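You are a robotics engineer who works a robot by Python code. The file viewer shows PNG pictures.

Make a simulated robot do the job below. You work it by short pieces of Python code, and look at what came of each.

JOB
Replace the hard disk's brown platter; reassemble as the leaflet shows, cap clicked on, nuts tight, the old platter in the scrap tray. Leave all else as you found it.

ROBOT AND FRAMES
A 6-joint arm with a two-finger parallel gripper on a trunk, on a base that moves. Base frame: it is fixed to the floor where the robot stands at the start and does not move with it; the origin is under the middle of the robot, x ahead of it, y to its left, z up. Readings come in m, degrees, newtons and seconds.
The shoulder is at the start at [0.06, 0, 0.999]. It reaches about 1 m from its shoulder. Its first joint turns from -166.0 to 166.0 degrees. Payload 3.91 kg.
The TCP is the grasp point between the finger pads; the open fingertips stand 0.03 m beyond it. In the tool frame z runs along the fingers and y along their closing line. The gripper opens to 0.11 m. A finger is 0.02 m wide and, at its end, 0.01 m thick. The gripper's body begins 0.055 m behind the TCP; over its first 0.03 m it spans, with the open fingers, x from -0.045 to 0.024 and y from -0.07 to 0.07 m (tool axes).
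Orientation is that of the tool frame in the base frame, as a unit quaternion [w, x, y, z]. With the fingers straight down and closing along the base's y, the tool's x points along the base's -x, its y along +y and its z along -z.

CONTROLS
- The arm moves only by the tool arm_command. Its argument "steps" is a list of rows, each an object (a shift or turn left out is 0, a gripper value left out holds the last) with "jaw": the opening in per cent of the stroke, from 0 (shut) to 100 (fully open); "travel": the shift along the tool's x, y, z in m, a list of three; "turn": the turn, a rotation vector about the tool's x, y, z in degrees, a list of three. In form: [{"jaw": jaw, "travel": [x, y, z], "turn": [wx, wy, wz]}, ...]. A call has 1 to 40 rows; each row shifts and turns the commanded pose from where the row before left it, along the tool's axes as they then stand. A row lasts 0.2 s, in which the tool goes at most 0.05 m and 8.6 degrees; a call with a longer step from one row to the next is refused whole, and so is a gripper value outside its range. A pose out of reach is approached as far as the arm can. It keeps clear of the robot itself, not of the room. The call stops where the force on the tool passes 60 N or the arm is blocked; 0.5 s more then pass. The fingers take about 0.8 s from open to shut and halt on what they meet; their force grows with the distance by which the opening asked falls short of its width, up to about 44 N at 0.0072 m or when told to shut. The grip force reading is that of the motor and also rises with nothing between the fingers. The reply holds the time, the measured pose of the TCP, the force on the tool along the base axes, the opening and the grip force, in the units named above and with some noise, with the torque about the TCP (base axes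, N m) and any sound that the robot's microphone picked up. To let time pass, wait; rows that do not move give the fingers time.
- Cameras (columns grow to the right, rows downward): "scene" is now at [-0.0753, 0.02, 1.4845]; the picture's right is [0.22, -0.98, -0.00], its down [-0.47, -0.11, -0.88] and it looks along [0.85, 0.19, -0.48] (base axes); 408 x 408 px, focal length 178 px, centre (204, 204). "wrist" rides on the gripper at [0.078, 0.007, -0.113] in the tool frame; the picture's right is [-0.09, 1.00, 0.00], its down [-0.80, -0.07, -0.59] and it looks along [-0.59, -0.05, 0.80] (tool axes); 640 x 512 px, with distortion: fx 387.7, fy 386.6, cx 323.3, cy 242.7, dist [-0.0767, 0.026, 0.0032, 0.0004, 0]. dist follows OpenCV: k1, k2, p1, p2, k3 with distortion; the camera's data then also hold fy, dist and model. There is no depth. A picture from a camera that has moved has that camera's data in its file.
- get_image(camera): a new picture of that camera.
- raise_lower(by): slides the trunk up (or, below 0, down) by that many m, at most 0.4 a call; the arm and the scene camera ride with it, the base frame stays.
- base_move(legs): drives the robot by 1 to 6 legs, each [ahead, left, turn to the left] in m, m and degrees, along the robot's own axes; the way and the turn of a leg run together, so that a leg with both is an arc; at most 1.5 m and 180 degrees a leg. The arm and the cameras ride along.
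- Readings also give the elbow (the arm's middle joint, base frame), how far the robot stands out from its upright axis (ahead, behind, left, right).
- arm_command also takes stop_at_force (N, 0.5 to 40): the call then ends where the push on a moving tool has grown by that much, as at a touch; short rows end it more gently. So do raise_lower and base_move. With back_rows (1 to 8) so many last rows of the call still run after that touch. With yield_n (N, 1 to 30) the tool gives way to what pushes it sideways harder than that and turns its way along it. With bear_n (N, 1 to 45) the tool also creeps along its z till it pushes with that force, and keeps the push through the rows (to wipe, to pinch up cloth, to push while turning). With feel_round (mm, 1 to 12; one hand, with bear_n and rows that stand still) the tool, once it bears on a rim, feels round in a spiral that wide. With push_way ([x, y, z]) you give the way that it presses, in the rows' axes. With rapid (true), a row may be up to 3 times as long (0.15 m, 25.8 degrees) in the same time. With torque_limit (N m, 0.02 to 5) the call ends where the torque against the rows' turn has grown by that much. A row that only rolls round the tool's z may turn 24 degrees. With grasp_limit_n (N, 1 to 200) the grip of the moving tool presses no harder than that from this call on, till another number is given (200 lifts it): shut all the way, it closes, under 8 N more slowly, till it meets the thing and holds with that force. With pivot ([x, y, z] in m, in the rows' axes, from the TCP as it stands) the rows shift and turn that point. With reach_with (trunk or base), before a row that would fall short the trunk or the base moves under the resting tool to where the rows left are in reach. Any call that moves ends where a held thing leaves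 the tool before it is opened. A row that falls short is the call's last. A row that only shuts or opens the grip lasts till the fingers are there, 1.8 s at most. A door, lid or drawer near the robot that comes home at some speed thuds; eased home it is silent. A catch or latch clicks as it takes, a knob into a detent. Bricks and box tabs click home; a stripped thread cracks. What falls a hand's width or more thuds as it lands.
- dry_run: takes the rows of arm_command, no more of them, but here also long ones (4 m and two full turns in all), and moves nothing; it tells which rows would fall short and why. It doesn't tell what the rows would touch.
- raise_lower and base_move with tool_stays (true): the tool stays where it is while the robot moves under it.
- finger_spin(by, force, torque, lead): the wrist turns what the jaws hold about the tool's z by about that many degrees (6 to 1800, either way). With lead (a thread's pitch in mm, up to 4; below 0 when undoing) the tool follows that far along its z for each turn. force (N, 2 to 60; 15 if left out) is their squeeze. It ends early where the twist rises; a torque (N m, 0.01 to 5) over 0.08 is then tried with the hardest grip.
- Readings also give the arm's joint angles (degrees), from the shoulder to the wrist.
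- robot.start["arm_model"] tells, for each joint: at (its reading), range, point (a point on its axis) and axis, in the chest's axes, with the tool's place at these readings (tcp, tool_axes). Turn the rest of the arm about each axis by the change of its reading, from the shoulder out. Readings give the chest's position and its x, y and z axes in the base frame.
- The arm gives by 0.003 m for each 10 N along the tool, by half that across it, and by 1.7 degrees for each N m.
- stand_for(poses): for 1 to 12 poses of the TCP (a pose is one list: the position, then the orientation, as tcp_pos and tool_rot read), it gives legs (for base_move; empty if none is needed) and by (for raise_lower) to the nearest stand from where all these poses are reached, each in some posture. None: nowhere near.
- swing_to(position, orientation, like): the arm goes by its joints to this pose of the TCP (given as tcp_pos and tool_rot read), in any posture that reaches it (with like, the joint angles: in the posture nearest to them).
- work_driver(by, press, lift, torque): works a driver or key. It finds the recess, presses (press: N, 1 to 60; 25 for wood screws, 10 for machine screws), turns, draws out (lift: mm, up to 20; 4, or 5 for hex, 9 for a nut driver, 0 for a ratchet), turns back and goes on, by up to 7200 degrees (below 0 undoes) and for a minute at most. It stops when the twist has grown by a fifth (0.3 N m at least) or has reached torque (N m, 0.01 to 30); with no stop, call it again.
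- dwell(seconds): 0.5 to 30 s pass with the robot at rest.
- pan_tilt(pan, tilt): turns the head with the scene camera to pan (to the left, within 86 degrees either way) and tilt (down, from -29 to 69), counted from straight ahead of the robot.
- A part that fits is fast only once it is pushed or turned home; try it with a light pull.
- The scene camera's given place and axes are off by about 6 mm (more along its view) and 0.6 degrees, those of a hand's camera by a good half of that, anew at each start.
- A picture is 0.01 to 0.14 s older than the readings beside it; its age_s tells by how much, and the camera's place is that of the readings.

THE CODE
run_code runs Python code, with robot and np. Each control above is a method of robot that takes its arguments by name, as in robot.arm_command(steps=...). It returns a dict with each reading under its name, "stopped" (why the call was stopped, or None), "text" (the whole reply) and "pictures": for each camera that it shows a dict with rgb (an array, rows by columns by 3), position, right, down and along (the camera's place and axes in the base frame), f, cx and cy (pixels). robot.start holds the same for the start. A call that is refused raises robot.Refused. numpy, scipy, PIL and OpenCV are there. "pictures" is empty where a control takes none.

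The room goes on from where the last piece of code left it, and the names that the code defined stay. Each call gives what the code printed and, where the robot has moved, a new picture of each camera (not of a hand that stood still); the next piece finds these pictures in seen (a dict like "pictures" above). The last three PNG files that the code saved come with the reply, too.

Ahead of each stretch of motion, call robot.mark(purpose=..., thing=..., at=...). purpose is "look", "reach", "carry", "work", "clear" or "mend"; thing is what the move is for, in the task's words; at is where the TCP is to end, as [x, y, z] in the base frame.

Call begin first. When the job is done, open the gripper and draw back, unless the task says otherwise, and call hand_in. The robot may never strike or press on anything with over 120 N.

Request:
begin()

```text
The code runs in /workdir/runs/start0.
t: 0.0
tcp_pos: [0.4081, -0.2838, 0.9611]
tool_rot: [0.0, 0.0, 1.0, 0.0]
ft_force: [-0.4, -0.4, 0.1]
ft_torque: [-0.02, 0.0, 0.0]
gripper_width: 0.1102
grasp_force: 0.0
joint angles: [30.9, 29.0, 0.0, 93.0, 0.0, 58.0, -30.9]
elbow: [0.2023, -0.0843, 1.4003]
trunk travel left (down, up): [-0.414, 0.126]
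robot x, y, heading: [-0.0001, -0.0025, 0.1]
stands out: [0.498, 0.28, 0.28, 0.354]
chest position: [0.0007, -0.0009, 0.9987]
chest axes: [[1.0, 0.0, -0.0007], [0.0, 1.0, 0.0008], [0.0007, -0.0008, 1.0]]
head pan, tilt: [12.7, 28.9]
at 0 s; pictures: scene, wrist
```

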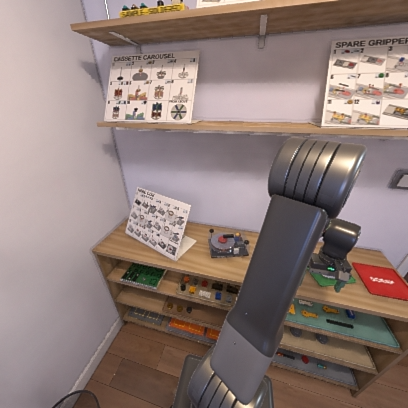

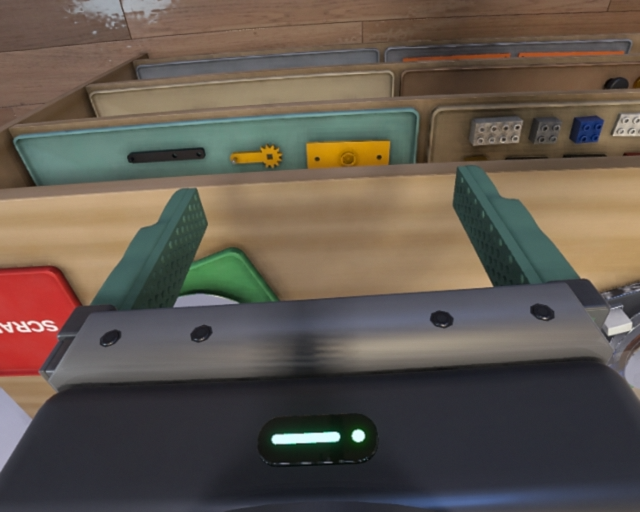

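```python
from PIL import Image
import cv2, json
s=robot.start
print({k:(v if k not in('pictures',) else None) for k,v in s.items()})
for k,p in s['pictures'].items():
    print(k,{a:b for a,b in p.items() if a!='rgb'})
im=s['pictures']['scene']['rgb']
Image.fromarray(im).resize((1224,1224),Image.LANCZOS).save('s0.png')
Image.fromarray(im[170:310,110:408]).resize((298*5,140*5),Image.LANCZOS).save('s0c.png')
```

```text
{'stopped': None, 'text': 't: 0.0\ntcp_pos: [0.4081, -0.2838, 0.9611]\ntool_rot: [0.0, 0.0, 1.0, 0.0]\nft_force: [-0.4, -0.4, 0.1]\nft_torque: [-0.02, 0.0, 0.0]\ngripper_width: 0.1102\ngrasp_force: 0.0\njoint angles: [30.9, 29.0, 0.0, 93.0, 0.0, 58.0, -30.9]\nelbow: [0.2023, -0.0843, 1.4003]\ntrunk travel left (down, up): [-0.414, 0.126]\nrobot x, y, heading: [-0.0001, -0.0025, 0.1]\nstands out: [0.498, 0.28, 0.28, 0.354]\nchest position: [0.0007, -0.0009, 0.9987]\nchest axes: [[1.0, 0.0, -0.0007], [0.0, 1.0, 0.0008], [0.0007, -0.0008, 1.0]]\nhead pan, tilt: [12.7, 28.9]', 't': 0.0, 'tcp_pos': [0.4081, -0.2838, 0.9611], 'tool_rot': [0.0, 0.0, 1.0, 0.0], 'ft_force': [-0.4, -0.4, 0.1], 'ft_torque': [-0.02, 0.0, 0.0], 'gripper_width': 0.1102, 'grasp_force': 0.0, 'joint angles': [30.9, 29.0, 0.0, 93.0, 0.0, 58.0, -30.9], 'elbow': [0.2023, -0.0843, 1.4003], 'trunk travel left (down, up)': [-0.414, 0.126], 'robot x, y, heading': [-0.0001, -0.0025, 0.1], 'stands out': [0.498, 0.28, 0.28, 0.354], 'chest position': [0.0007, -0.0009, 0.9987], 'chest axes': [[1.0, 0.0, -0.0007], [0.0, 1.0, 0.0008], [0.0007, -0.0008, 1.0]], 'head pan, tilt': [12.7, 28.9], 'pictures': None, 'arm_model': {'at': [30.87, 28.96, 0.0, 93.01, 0.0, 58.03, -30.87], 'range': [[-164.0, 164.0], [-84.0, 118.0], [0.0, 0.0], [2.0, 152.0], [-164.0, 164.0], [-115.0, 115.0], [-172.0, 172.0]], 'point':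 [[0.0594, 0.0007, -0.1798], [0.0593, 0.0008, 0.0002], [0.1128, -0.0311, 0.1131], [0.2002, -0.0832, 0.4008], [0.2614, -0.1199, 0.2974], [0.4064, -0.2824, 0.168], [0.4064, -0.2825, 0.098]], 'axis': [[0.0007, -0.0008, -1.0], [0.513, 0.8584, -0.0003], [0.0, 0.0, 0.0], [0.513, 0.8584, -0.0003], [0.7285, -0.4356, -0.5287], [0.513, 0.8584, -0.0004], [0.0006, -0.0008, -1.0]], 'slides': [False, False, False, False, False, False, False], 'tcp': [0.4065, -0.2826, -0.037], 'tool_axes': [[-1.0, 0.0, -0.0006], [0.0, 1.0, -0.0008], [0.0006, -0.0008, -1.0]]}}
scene {'position': array([-0.0753,  0.02  ,  1.4845]), 'right': array([ 0.2204, -0.9754, -0.001 ]), 'down': array([-0.4721, -0.1058, -0.8752]), 'along': array([ 0.8535,  0.1934, -0.4838]), 'f': 178.1, 'cx': 204.0, 'cy': 204.0, 'age_s': 0.085}
wrist {'position': array([ 0.3291, -0.2784,  1.0729]), 'right': array([0.0882, 0.9961, 0.0016]), 'down': array([ 0.8004, -0.0718,  0.5952]), 'along': array([ 0.5929, -0.0511, -0.8036]), 'f': 387.7, 'cx': 323.3, 'cy': 242.7, 'fy': 386.6, 'dist': array([-0.0767,  0.026 ,  0.0032,  0.0004,  0.    ]), 'model': 'radial', 'age_s': 0.101}
at 0 s; pictures: s0.png, s0c.png
```

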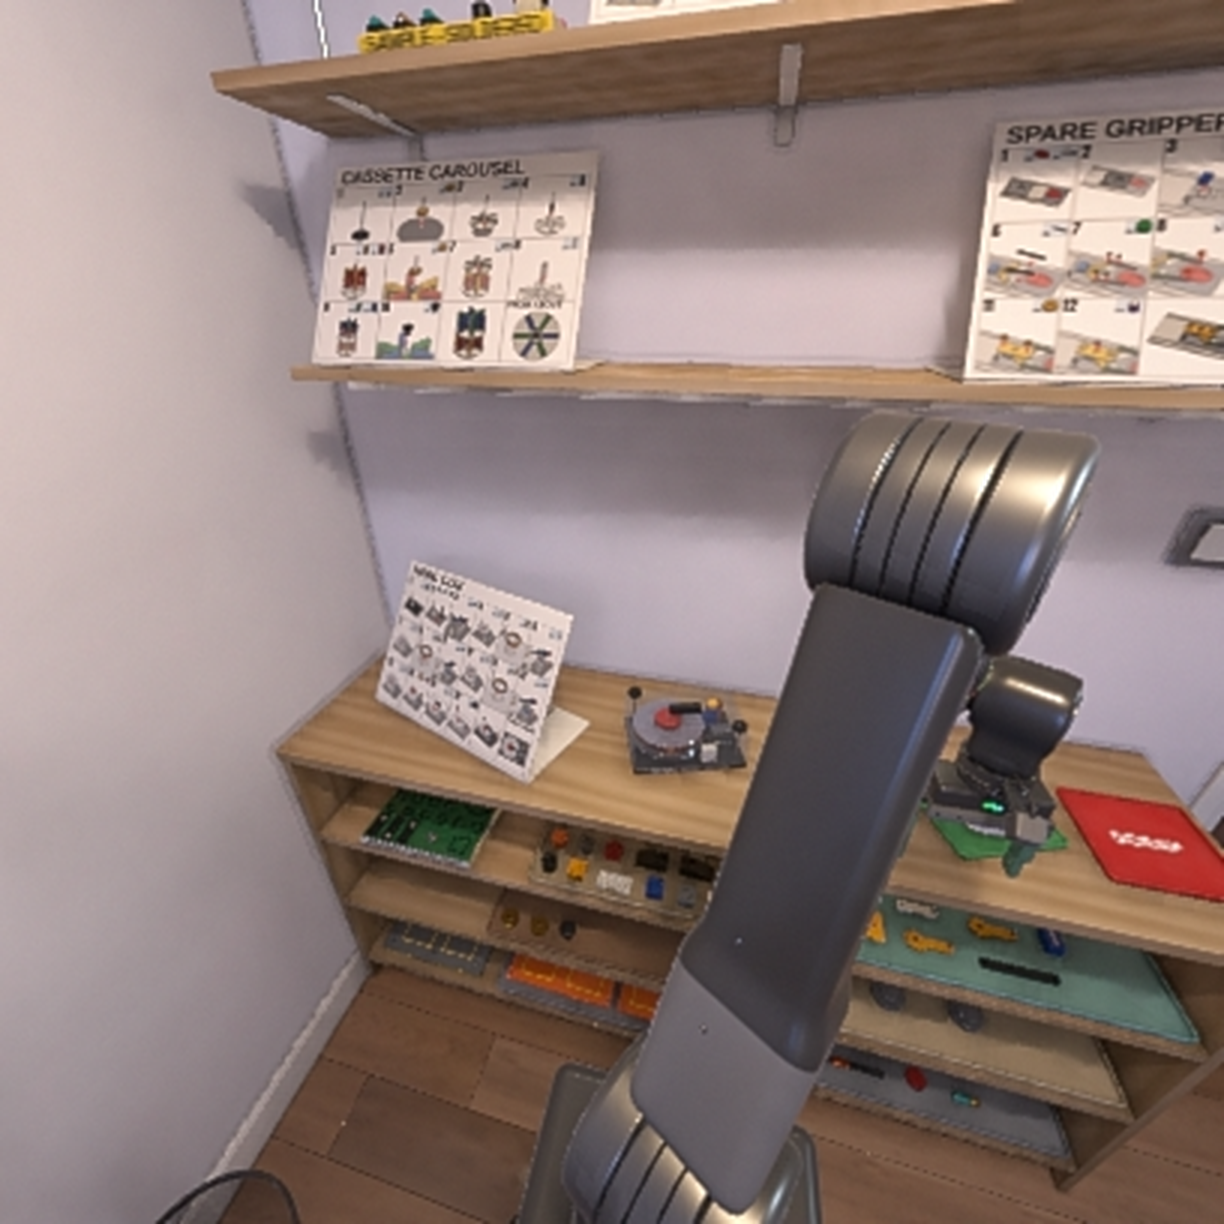

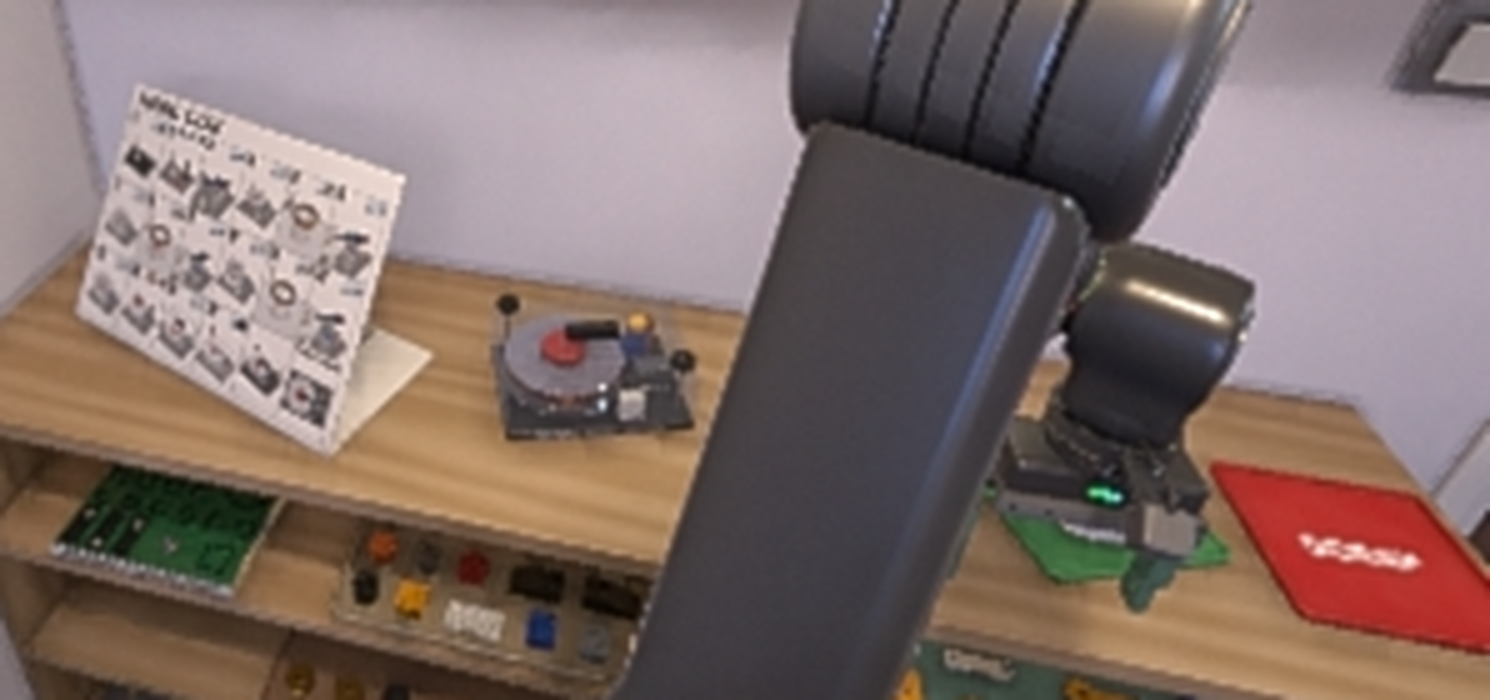

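```python
from scipy.spatial.transform import Rotation as Rot
np.set_printoptions(precision=4,suppress=True,linewidth=160)
def ray(p,u,v):
    if 'dist' in p:
        K=np.array([[p['f'],0,p['cx']],[0,p['fy'],p['cy']],[0,0,1]])
        x,y=cv2.undistortPoints(np.array([[[u,v]]],float),K,np.array(p['dist'],float))[0,0]
    else:
        x,y=(u-p['cx'])/p['f'],(v-p['cy'])/p['f']
    d=np.array(p['along'])+x*np.array(p['right'])+y*np.array(p['down'])
    return np.array(p['position'],float),d/np.linalg.norm(d)
def onz(p,u,v,z):
    o,d=ray(p,u,v); return o+d*(z-o[2])/d[2]
def tri(*obs):
    A=np.zeros((3,3));b=np.zeros(3);rs=[]
    for p,u,v in obs:
        o,d=ray(p,u,v);M=np.eye(3)-np.outer(d,d);A+=M;b+=M@o;rs.append((o,M))
    X=np.linalg.solve(A,b)
    return X,[round(float(np.linalg.norm(M@(X-o))),4) for o,M in rs]
def proj(p,X):
    X=np.atleast_2d(X)-np.array(p['position'])
    c=np.stack([X@p['right'],X@p['down'],X@p['along']],1)
    if 'dist' in p:
        K=np.array([[p['f'],0,p['cx']],[0,p['fy'],p['cy']],[0,0,1]])
        return cv2.projectPoints(c.reshape(-1,1,3),np.zeros(3),np.zeros(3),K,np.array(p['dist'],float))[0].reshape(-1,2)
    return np.stack([c[:,0]/c[:,2]*p['f']+p['cx'],c[:,1]/c[:,2]*p['f']+p['cy']],1)
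S0=s['pictures']['scene'];W0=s['pictures']['wrist']
print(tri((S0,322,286),(W0,232,248)))
print(tri((S0,371,294),(W0,55,268)))
for z in (0.72,0.75,0.78):
    print(z)
    for n,(u,v) in dict(tabFL=(92,250),tabBR=(381,250),hdFL=(211.5,257.5),hdFR=(248.5,255.5),lfL=(125.5,232.5),lfR=(176,260.5),lfB=(196,241),redBL=(352.5,263),redFL=(371,294),redBR=(393,269)).items():
        print(n,onz(S0,u,v,z))
```

```text
(array([ 0.5612, -0.3907,  0.7594]), [0.0024, 0.0024])
(array([ 0.5476, -0.5672,  0.7837]), [0.0015, 0.0015])
0.72
tabFL [0.5639 0.8602 0.72  ]
tabBR [ 0.9471 -0.8439  0.72  ]
hdFL [0.6628 0.1434 0.72  ]
hdFR [ 0.7254 -0.0639  0.72  ]
lfL [0.7596 0.7636 0.72  ]
lfR [0.5966 0.3345 0.72  ]
lfB [0.781  0.2672 0.72  ]
redBL [ 0.7941 -0.6264  0.72  ]
redFL [ 0.6023 -0.6189  0.72  ]
redBR [ 0.7945 -0.8168  0.72  ]
0.75
tabFL [0.5388 0.8272 0.75  ]
tabBR [ 0.9069 -0.81    0.75  ]
hdFL [0.6338 0.1386 0.75  ]
hdFR [ 0.694  -0.0606  0.75  ]
lfL [0.7268 0.7344 0.75  ]
lfR [0.5702 0.3222 0.75  ]
lfB [0.7474 0.2575 0.75  ]
redBL [ 0.76   -0.6011  0.75  ]
redFL [ 0.5757 -0.5938  0.75  ]
redBR [ 0.7604 -0.7839  0.75  ]
0.78
tabFL [0.5137 0.7943 0.78  ]
tabBR [ 0.8668 -0.7761  0.78  ]
hdFL [0.6049 0.1337 0.78  ]
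hdFR [ 0.6626 -0.0573  0.78  ]
lfL [0.6941 0.7053 0.78  ]
lfR [0.5439 0.3098 0.78  ]
lfB [0.7138 0.2478 0.78  ]
redBL [ 0.7259 -0.5757  0.78  ]
redFL [ 0.5491 -0.5687  0.78  ]
redBR [ 0.7263 -0.7511  0.78  ]
at 0 s; pictures: none, as the robot has not moved
```

```python
from scipy.optimize import least_squares
Image.fromarray(im[180:270,115:205]).resize((1080,1080),Image.BICUBIC).save('s0l.png')
pts=np.array([[137.7,187.2],[191,205.3],[176,260.5],[125.5,232.5]])
def rect(q):
    x,y,a,t,w,h=q
    e=np.array([np.sin(a),-np.cos(a),0]) # rightwards
    b=np.array([np.cos(a),np.sin(a),0])
    u=np.sin(t)*b+np.cos(t)*np.array([0,0,1.])
    c=np.array([x,y,0.772])
    return np.array([c-e*w/2+u*h,c+e*w/2+u*h,c+e*w/2,c-e*w/2]),e,u
r=least_squares(lambda q:(proj(S0,rect(q)[0])-pts).ravel(),[0.62,0.5,-0.3,0.3,0.42,0.3])
print(r.x,np.degrees(r.x[2:4]),r.fun); LC,Le,Lu=rect(r.x); print(LC)
for uv in [(122,318),(85,375),(70,400)]: print(onz(S0,*uv,0.03))
def Rq(q): return Rot.from_quat([q[1],q[2],q[3],q[0]])
def qR(R):
    q=R.as_quat(); return [float(q[3]),float(q[0]),float(q[1]),float(q[2])]
R0=Rq(s['tool_rot']);P0=np.array(s['tcp_pos'])
CAMp=R0.inv().apply(W0['position']-P0); CAMR=R0.inv().as_matrix()@np.stack([W0['right'],W0['down'],W0['along']],1)
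print(CAMp,CAMR)
def wcam(P,R):
    M=R.as_matrix()@CAMR
    d={k:W0[k] for k in('f','fy','cx','cy','dist')}
    d.update(position=np.array(P)+R.apply(CAMp),right=M[:,0],down=M[:,1],along=M[:,2]);return d
```

```text
[ 0.6268  0.5129 -0.3635  0.5193  0.4248  0.3016] [-20.8272  29.7544] [-0.1894 -0.0369  0.2313  0.0546 -0.2175 -0.0922  0.1702  0.082 ]
[[0.8423 0.6582 1.0339]
 [0.6912 0.2612 1.0339]
 [0.5513 0.3144 0.772 ]
 [0.7023 0.7114 0.772 ]]
[0.5517 0.8211 0.03  ]
[0.2027 0.8372 0.03  ]
[0.0938 0.8355 0.03  ]
[ 0.079   0.0054 -0.1118] [[-0.0882 -0.8004 -0.5929]
 [ 0.9961 -0.0718 -0.0511]
 [-0.0016 -0.5952  0.8036]]
at 0 s; pictures: s0l.png
```

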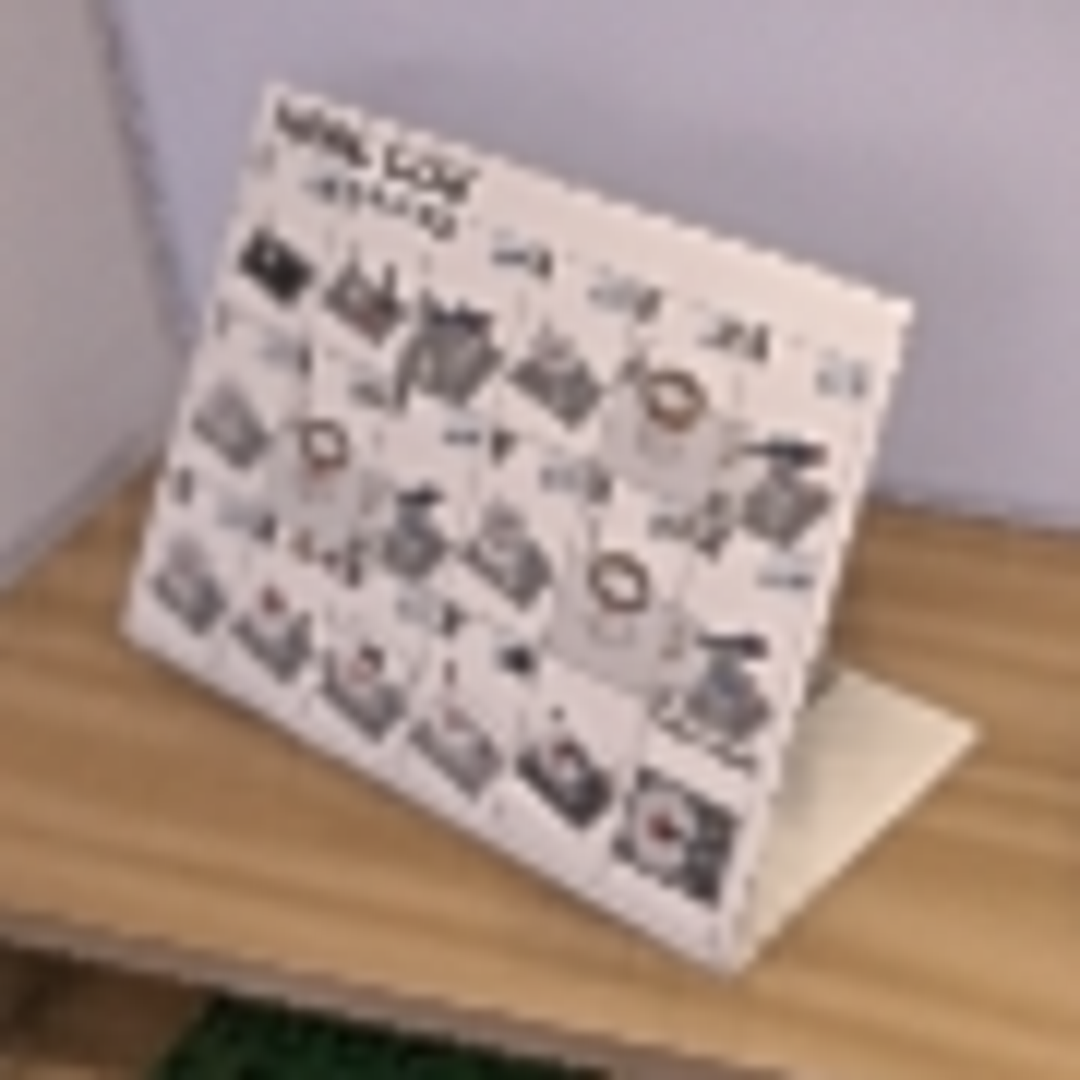

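```python
import time
ST={'P':P0.copy(),'R':R0,'jaw':100.,'r':s}
LOG=[]
def meas(r): return np.array(r['tcp_pos']),Rq(r['tool_rot'])
def sync(r):
    ST['P'],ST['R']=meas(r); ST['r']=r
def plan(wps,v=0.04,w=7.5,blend=0.04,P=None,R=None,ease=True):
    """wps: list of (P,R[,jaw]); returns list of (P,R,jaw) samples, corners rounded"""
    P=ST['P'] if P is None else P; R=ST['R'] if R is None else R
    Ps=[np.array(P,float)];Rs=[R];Js=[ST['jaw']]
    for wp in wps:
        Ps.append(np.array(wp[0],float));Rs.append(wp[1] if wp[1] is not None else Rs[-1]);Js.append(wp[2] if len(wp)>2 and wp[2] is not None else Js[-1])
    n=len(Ps)
    def lerp(a,b,t): return (a[0]+(b[0]-a[0])*t, a[1]*Rot.from_rotvec((a[1].inv()*b[1]).as_rotvec()*t), a[2]+(b[2]-a[2])*t)
    K=[(Ps[i],Rs[i],Js[i]) for i in range(n)]
    L=[np.linalg.norm(Ps[i+1]-Ps[i]) for i in range(n-1)]
    bl=blend if hasattr(blend,'__len__') else [blend]*n
    dense=[K[0]]
    for i in range(n-1):
        t0=0 if i==0 else min(0.5,bl[i-1]/max(L[i],1e-6))
        t1=1 if i==n-2 else 1-min(0.5,bl[i]/max(L[i],1e-6))
        for t in np.linspace(t0,t1,25)[1:]: dense.append(lerp(K[i],K[i+1],t))
        if i<n-2:
            a=lerp(K[i],K[i+1],t1); c=lerp(K[i+1],K[i+2],min(0.5,bl[i]/max(L[i+1],1e-6)))
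            for t in np.linspace(0,1,13)[1:]: dense.append(lerp(lerp(a,K[i+1],t),lerp(K[i+1],c,t),t))
    c=[0]
    for a,b in zip(dense[:-1],dense[1:]):
        c.append(c[-1]+max(np.linalg.norm(b[0]-a[0])/v,np.degrees((a[1].inv()*b[1]).magnitude())/w,1e-7))
    T=c[-1]
    if ease and T>2.5:
        N=int(np.ceil(T+1.0)); wts=np.ones(N); wts[0]=0.6; wts[-1]=0.4
    else:
        N=max(1,int(np.ceil(T))); wts=np.ones(N)
    ts=np.cumsum(wts)/wts.sum()*T
    out=[]
    for t in ts:
        j=min(max(int(np.searchsorted(c,t)),1),len(c)-1)
        out.append(lerp(dense[j-1],dense[j],min(1,(t-c[j-1])/(c[j]-c[j-1]))))
    return out
def torows(samples,P=None,R=None):
    P=ST['P'] if P is None else P; R=ST['R'] if R is None else R
    rows=[];j0=ST['jaw']
    for p,r,j in samples:
        row={'travel':[float(x) for x in R.inv().apply(p-P)],'turn':[float(x) for x in np.degrees((R.inv()*r).as_rotvec())]}
        if abs(j-j0)>1e-6: row['jaw']=float(np.clip(j,0,100)); j0=j
        rows.append(row);P,R=p,r
    return rows
def show(r):
    print('t',r['t'],'tcp',r['tcp_pos'],'rot',r['tool_rot'],'F',r['ft_force'],'T',r['ft_torque'],'w',r['gripper_width'],'gf',r['grasp_force'],'j',r['joint angles'],'stopped',r['stopped'])
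    known=('t:','tcp_pos','tool_rot','ft_force','ft_torque','gripper_width','grasp_force','joint angles','elbow','trunk travel','robot x','stands out','chest','head pan')
    for l in r['text'].split('\n'):
        if l.strip() and not l.startswith(known): print('   >',l)
def go(wps,v=0.04,w=7.5,blend=0.04,hold=0,ease=True,**kw):
    sm=plan(wps,v,w,blend,ease=ease)
    rows=torows(sm)+[{} for _ in range(hold)]
    for x in rows:
        if not x: x['travel']=[0,0,0]
    assert len(rows)<=40,len(rows)
    r=robot.arm_command(steps=rows,**kw)
    ST['P'],ST['R'],ST['jaw']=sm[-1];ST['r']=r
    if r['stopped']: sync(r)
    P,R=meas(r)
    show(r); print('   err mm',(P-sm[-1][0])*1000,'deg',np.degrees((R*sm[-1][1].inv()).as_rotvec()))
    LOG.append(r)
    return r
def dry(wps,**k):
    r=robot.dry_run(steps=torows(plan(wps,**k))); print(r['text'] if 'text' in r else r)
def RT(yaw=0,pitch=0):
    """fingers down; yaw about base z; pitch>0 swings the fingertips forward"""
    return Rot.from_euler('z',yaw,degrees=True)*Rot.from_euler('y',-pitch,degrees=True)*R0
def grab(cam='wrist',n=4):
    ps=[robot.get_image(camera=cam)['pictures'][cam] for _ in range(n)]
    p=dict(ps[-1]); p['rgb']=np.mean([q['rgb'].astype(float) for q in ps],0).round().astype(np.uint8)
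    for k in('position','right','down','along'): p[k]=np.mean([q[k] for q in ps],0)
    return p
def crop(p,box,k,name,flip=False):
    x0,y0,x1,y1=box
    I=Image.fromarray(p['rgb'][y0:y1,x0:x1]).resize((int((x1-x0)*k),int((y1-y0)*k)),Image.BICUBIC)
    if flip: I=I.rotate(180)
    I.save(name)
Ln=np.cross(Lu,Le); print(Ln)
def leafpose(sx,sy,d):
    c=(LC[2]+LC[3])/2+Le*sx+Lu*sy-Ln*d
    M=np.stack([-Le,Lu,Ln],1)
    R=Rot.from_matrix(M@np.linalg.inv(CAMR))
    return c-R.apply(CAMp),R
PA,RA=leafpose(0,0.17,0.27);print(PA,RA.as_matrix())
PH=np.array([0.57,0.04,0.97]);RH=RT(0,10)
dry([(PH,RH),(PA,RA)])
```

```text
[ 0.8114 -0.3087 -0.4963]
[0.5969 0.5258 0.9831] [[-0.8838  0.2793  0.3754]
 [ 0.2419  0.9595 -0.1446]
 [-0.4006 -0.037  -0.9155]]
every row is in reach
at 0 s; pictures: scene, wrist
```

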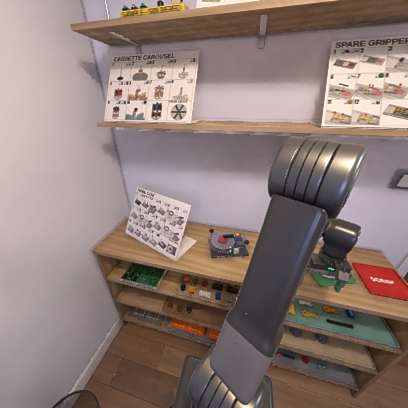

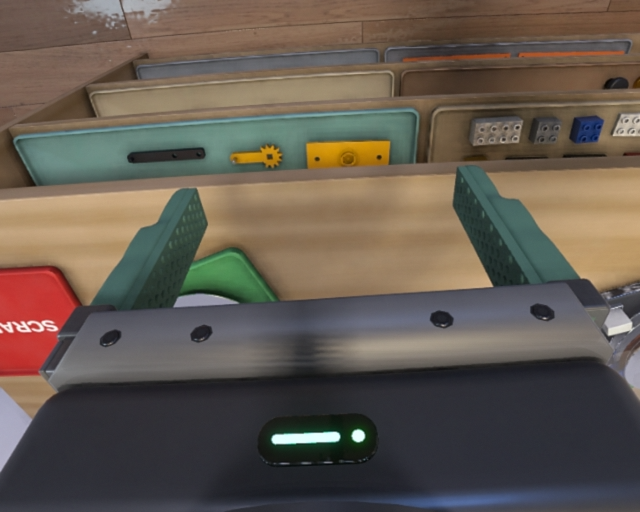

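```python
robot.mark(purpose='look',thing='hard disk and leaflet',at=[float(x) for x in PA])
PH=np.array([0.585,0.03,0.975]);RH=RT(0,12)
r=go([(PH,RH)])
W1=grab();S1=grab('scene')
crop(W1,(120,0,540,300),3,'w1.png',flip=True)
crop(S1,(190,200,408,310),6,'s1.png')
```

```text
t 3.4 tcp [0.5828, 0.0298, 0.9749] rot [0.103, -0.001, 0.995, -0.001] F [0.6, 0.0, 0.4] T [-0.01, -0.01, 0.0] w 0.1102 gf 0.0 j [-11.4, 31.7, 0.0, 87.2, -3.3, 49.4, 13.2] stopped None
   > joints allow a turn about the tool's z of: [160.0, -180.0]
   err mm [-2.2 -0.2 -0.1] deg [-0.1259  0.1799  0.102 ]
at 3 s; pictures: scene, wrist, w1.png, s1.png
```

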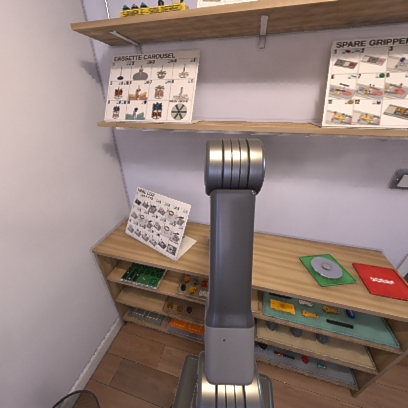

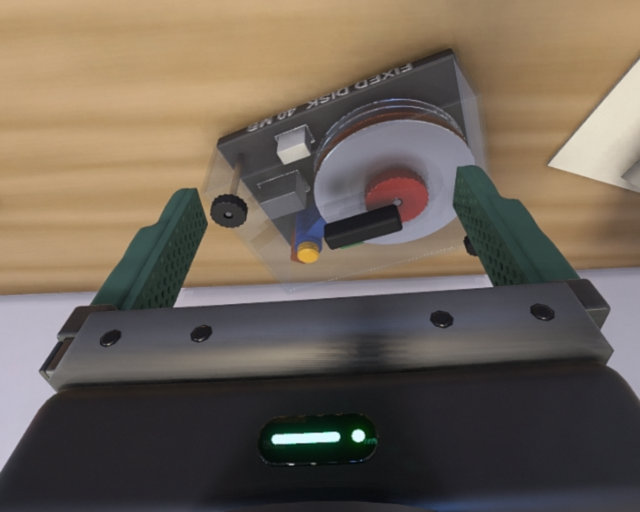

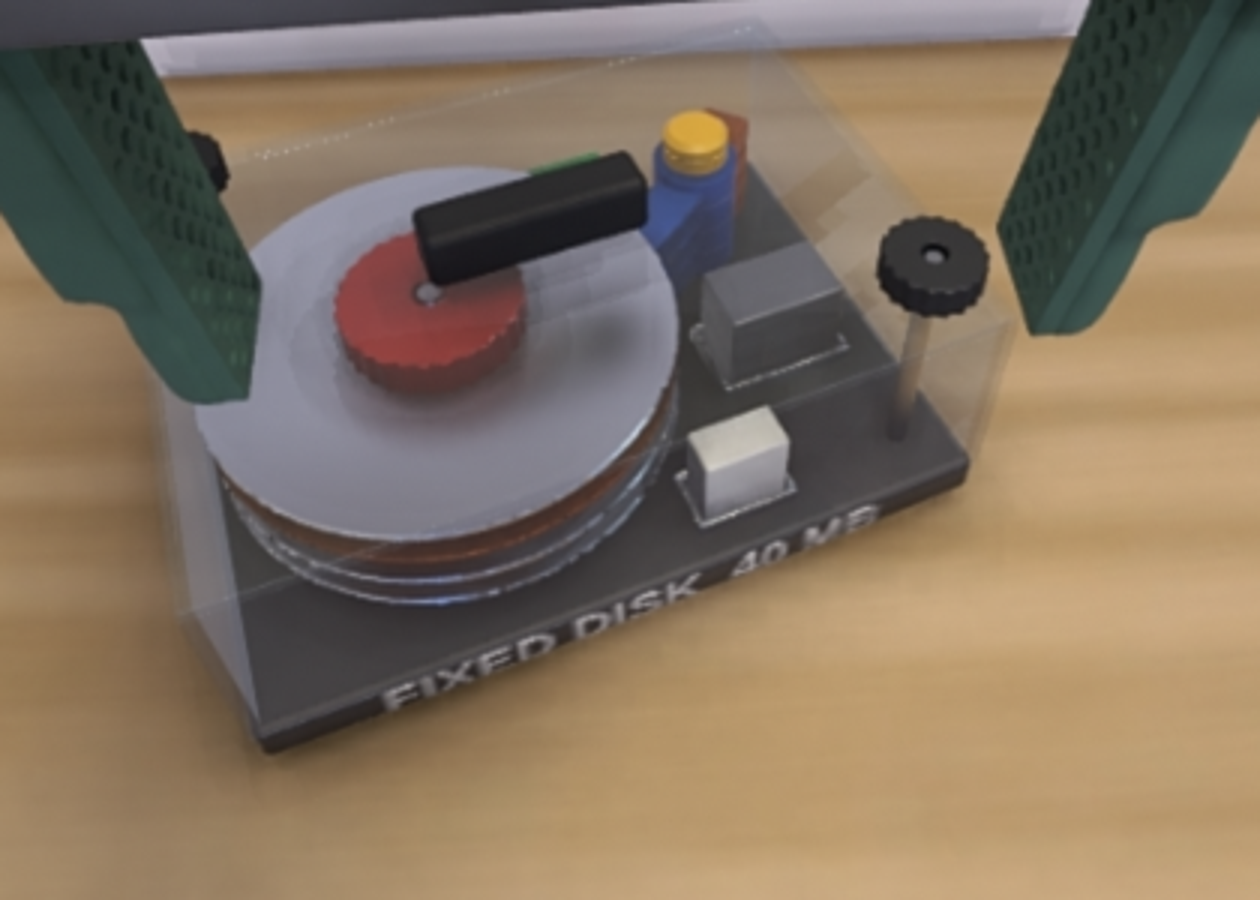

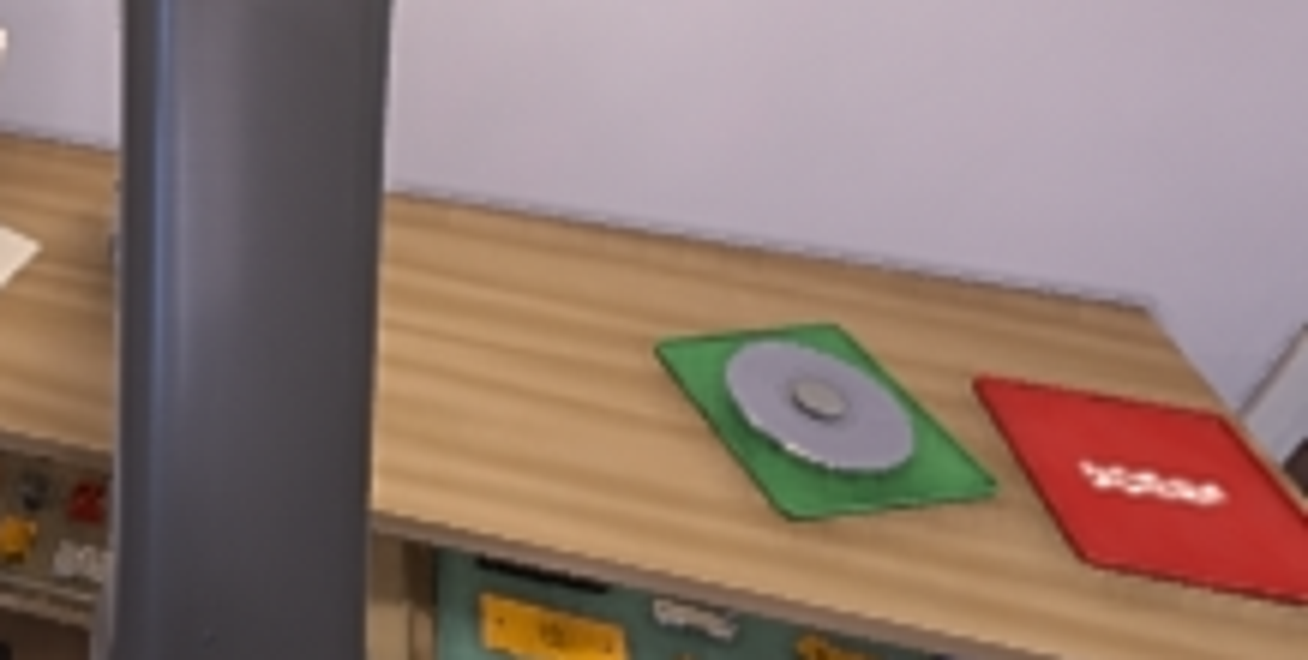

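```python
r=go([(np.array([0.53,0.27,1.0]),Rot.from_rotvec((RA*RH.inv()).as_rotvec()*0.5)*RH),(PA,RA)],blend=0.12)
WA=grab(n=8);S2=grab('scene',8)
crop(WA,(0,0,640,310),2.5,'wa.png',flip=True)
crop(S2,(190,200,408,310),6,'s1.png')
```

```text
t 6.6 tcp [0.5956, 0.5272, 0.983] rot [0.2, 0.133, 0.969, -0.048] F [0.1, -1.6, -0.1] T [-0.01, -0.01, -0.02] w 0.1102 gf 0.0 j [-55.2, 63.2, 0.0, 33.3, -23.6, 78.4, 74.7] stopped None
   > joints allow a turn about the tool's z of: [90.0, -240.0]
   err mm [-1.2863  1.3655 -0.0773] deg [-0.1642  0.0326  0.1241]
at 7 s; pictures: scene, wrist, wa.png, s1.png
```

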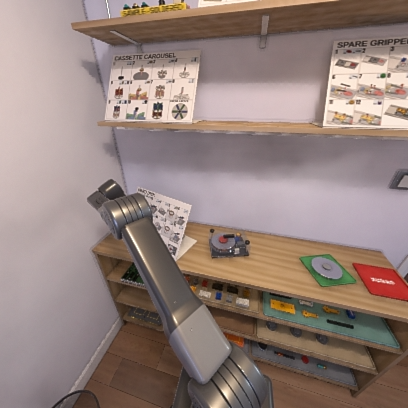

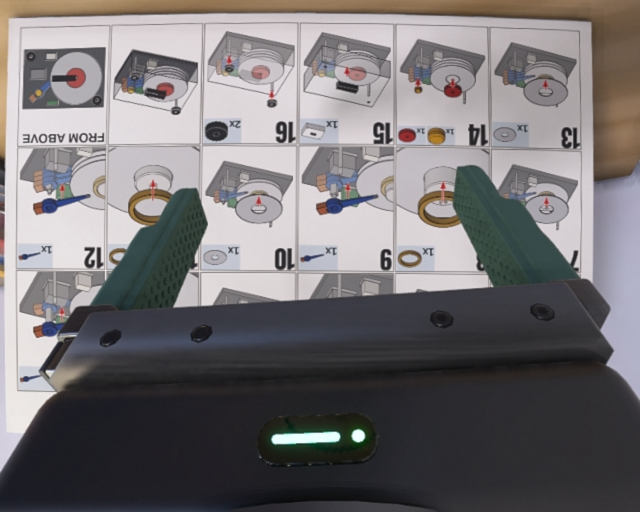

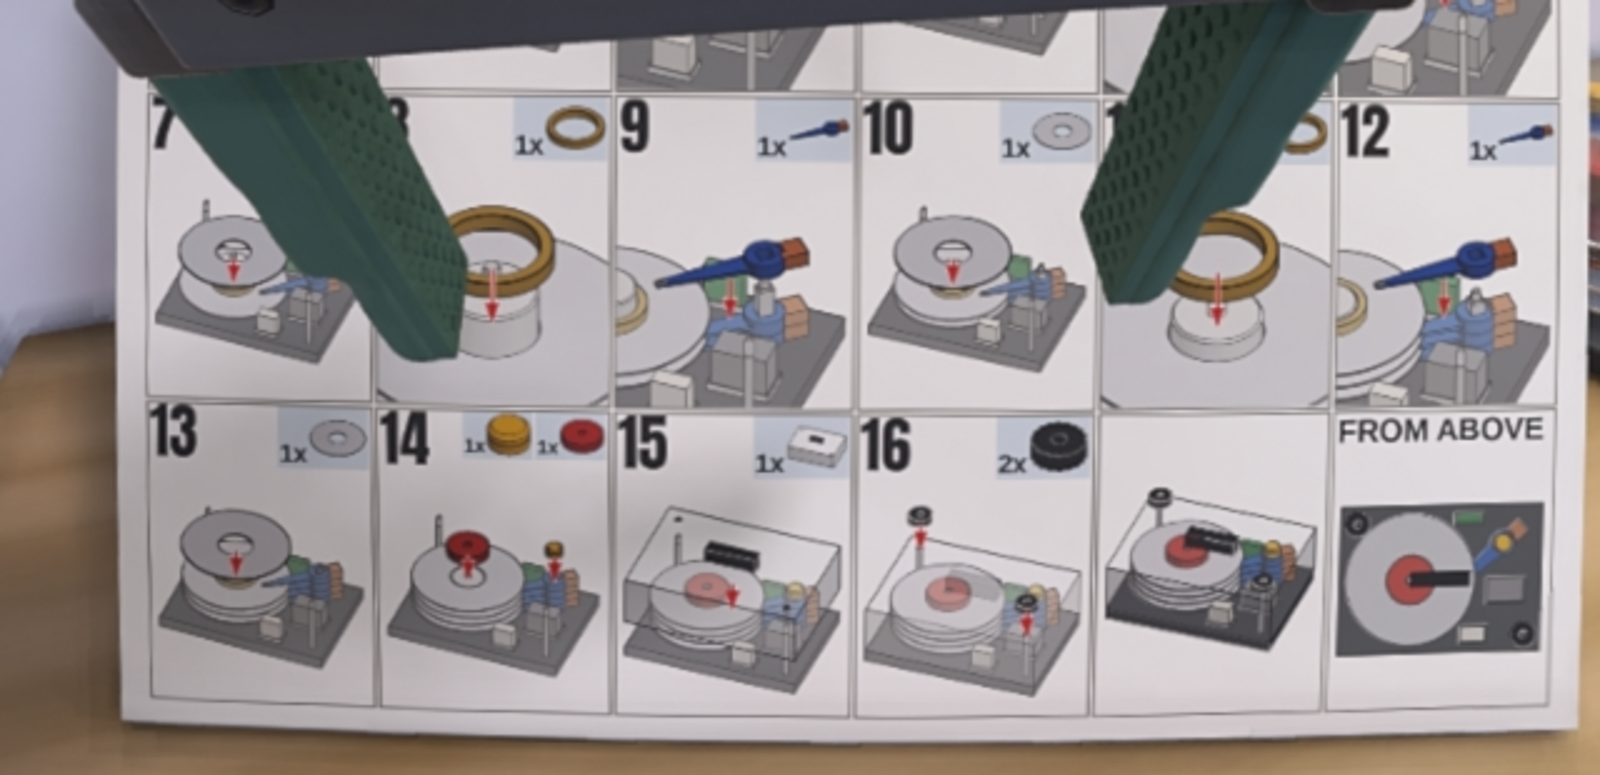

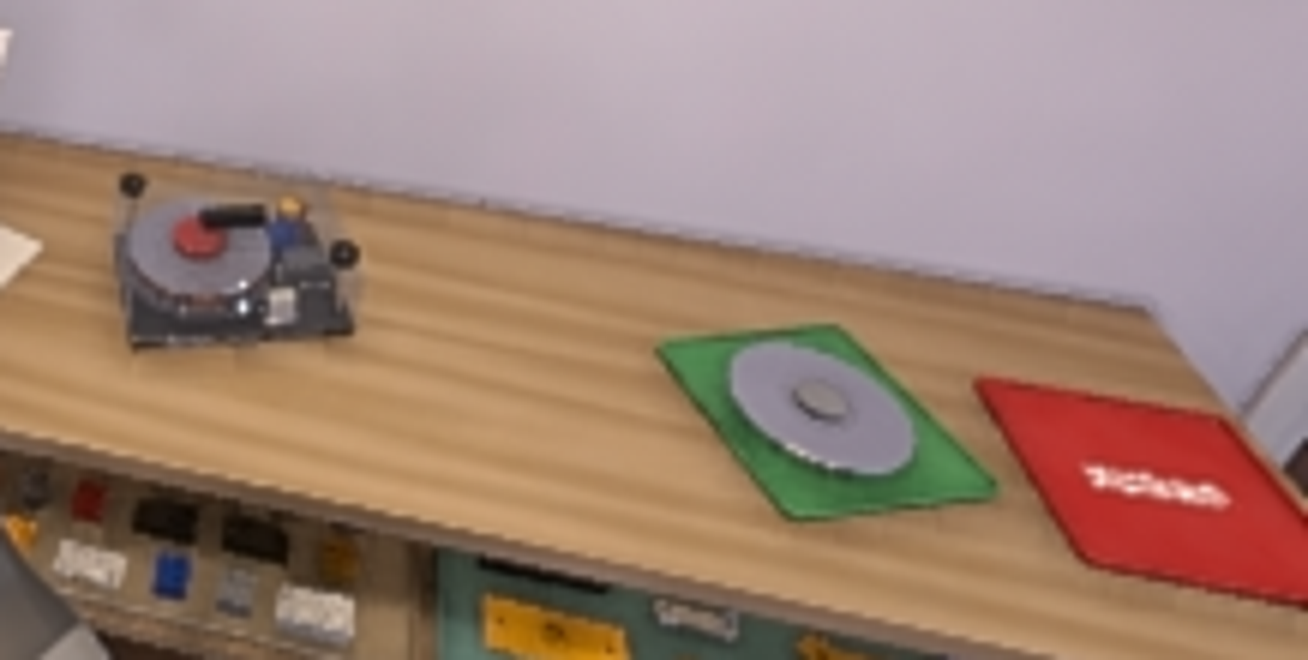

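```python
crop(WA,(10,15,310,150),5,'wa1.png',flip=True)
crop(WA,(295,15,595,150),5,'wa2.png',flip=True)
PB,RB=leafpose(0,0.30,0.25)
RB2=Rot.from_rotvec(np.radians(3)*Le)*RB
print(PB)
robot.mark(purpose='look',thing='leaflet',at=[float(x) for x in PB])
dry([(PB,RB)])
```

```text
[0.6734 0.4967 1.086 ]
would fall short: row 5 (row 5: joint 3 at its end (1 is at the shoulder); short by 0.012 m and 0.0 degrees; the last pose is in reach with the trunk moved by 0.05 m; with reach_with the robot looks for a place from which the rows are in reach)
at 7 s; pictures: scene, wrist, wa1.png, wa2.png
```

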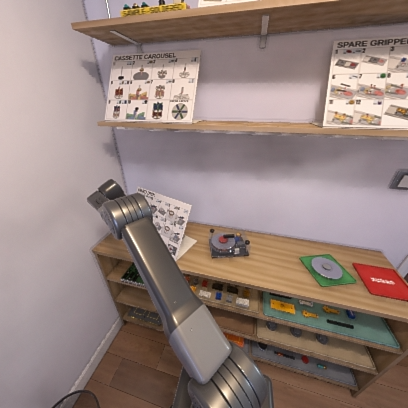

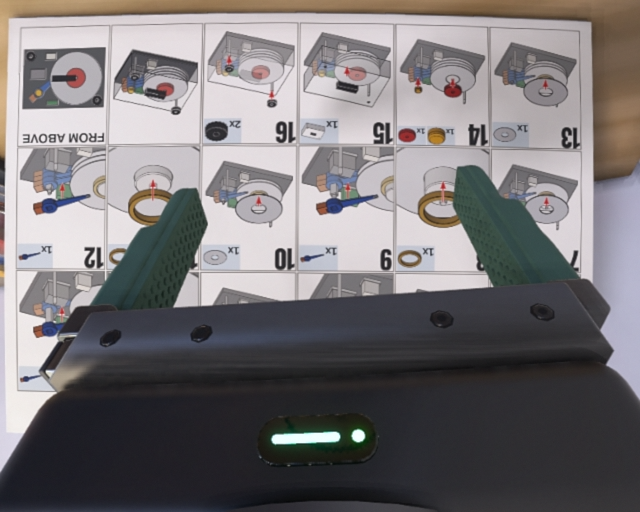

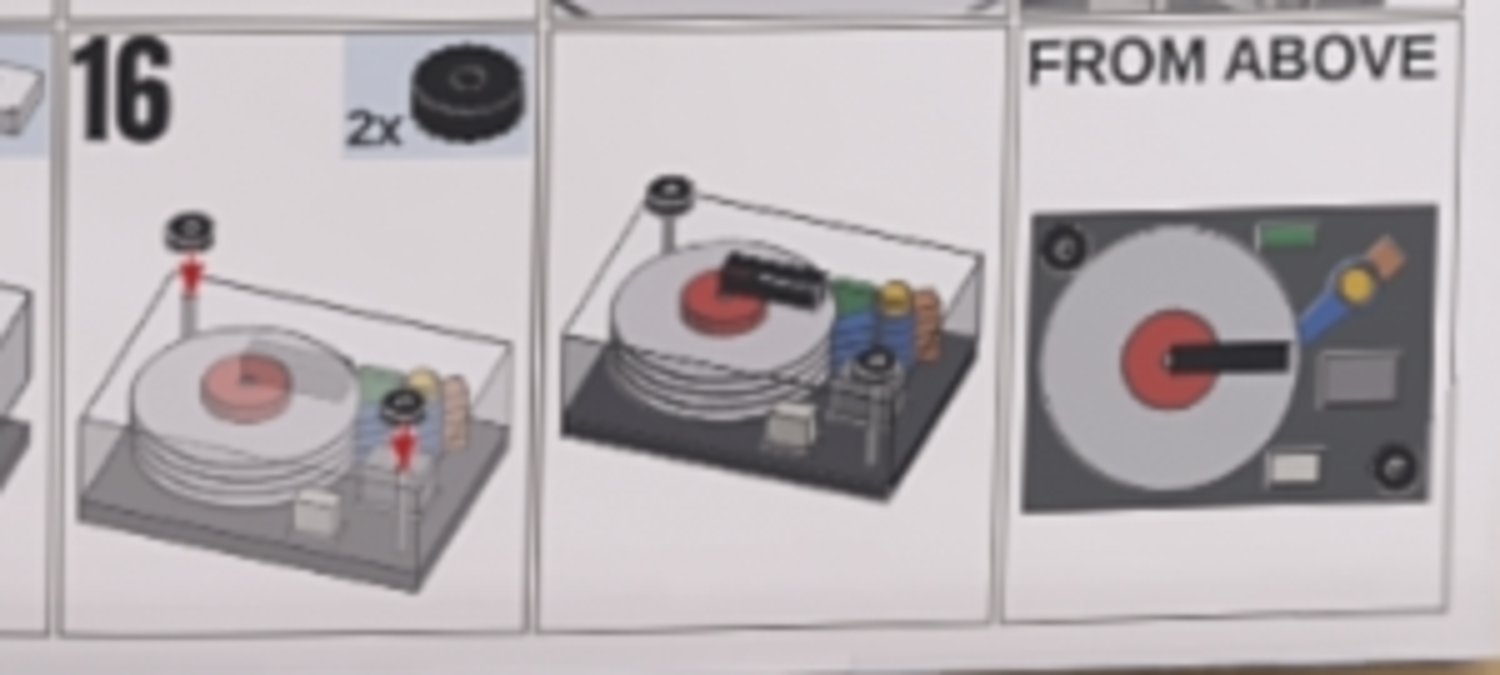

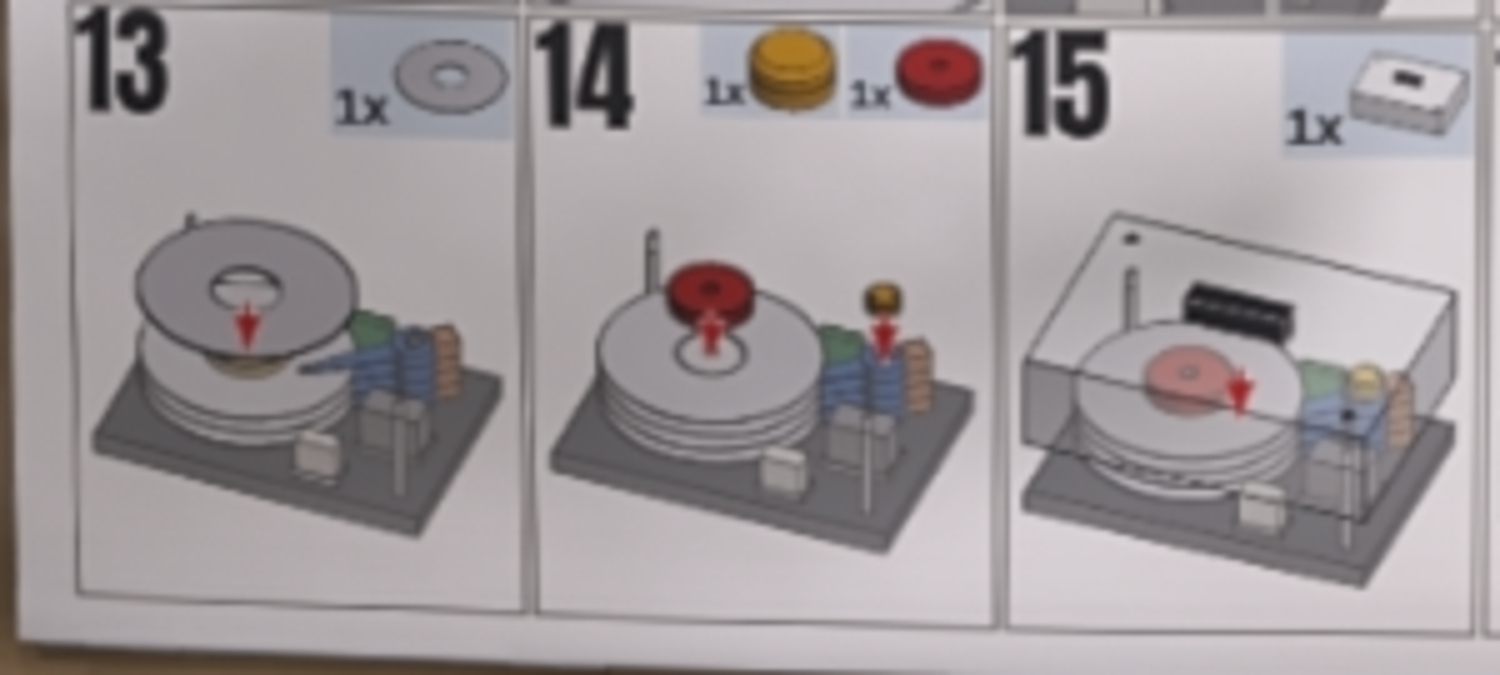

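```python
P_,R_=leafpose(0,0.235,0.25)
c=P_+R_.apply(CAMp)
RB=Rot.from_rotvec(np.radians(14)*Le)*R_; PB=c-RB.apply(CAMp)
print(PB,RB.apply([0,0,1]))
cam=wcam(PB,RB)
mid=(LC[2]+LC[3])/2
print(proj(cam,[mid+Le*a+Lu*b for b in(0.1,0.19,0.28) for a in(-0.2,0.2)]))
print('tip clearance',(mid-(PB+RB.apply([0,0,0.03])))@Ln)
rr=robot.dry_run(steps=torows(plan([(PB,RB)])));print(rr['text'])
if 'every row' in rr['text']:
    robot.mark(purpose='look',thing='leaflet',at=[float(x) for x in PB])
    r=go([(PB,RB)])
    WB=grab(n=8)
    crop(WB,(0,0,640,310),2.5,'wb.png',flip=True)
    crop(WB,(0,0,320,220),4.5,'wb1.png',flip=True)
    crop(WB,(300,0,620,220),4.5,'wb2.png',flip=True)
```

```text
[0.6559 0.5034 1.0601] [ 0.5713 -0.2191 -0.791 ]
[[670.8613 -86.6896]
 [-23.1651 -86.196 ]
 [640.8924  79.0354]
 [  6.4696  79.2517]
 [617.8175 218.7802]
 [ 29.377  218.8023]]
tip clearance 0.08868746877058042
every row is in reach
t 7.7 tcp [0.6543, 0.5035, 1.0603] rot [0.315, 0.129, 0.938, -0.071] F [-0.4, 0.3, 0.0] T [0.01, -0.02, 0.01] w 0.1102 gf 0.1 j [-53.1, 63.4, 0.0, 26.7, -36.6, 79.9, 72.2] stopped None
   > joints allow a turn about the tool's z of: [100.0, -240.0]
   err mm [-1.647   0.1327  0.208 ] deg [ 0.1968 -0.0107  0.2046]
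at 8 s; pictures: scene, wrist, wb.png, wb1.png, wb2.png
```

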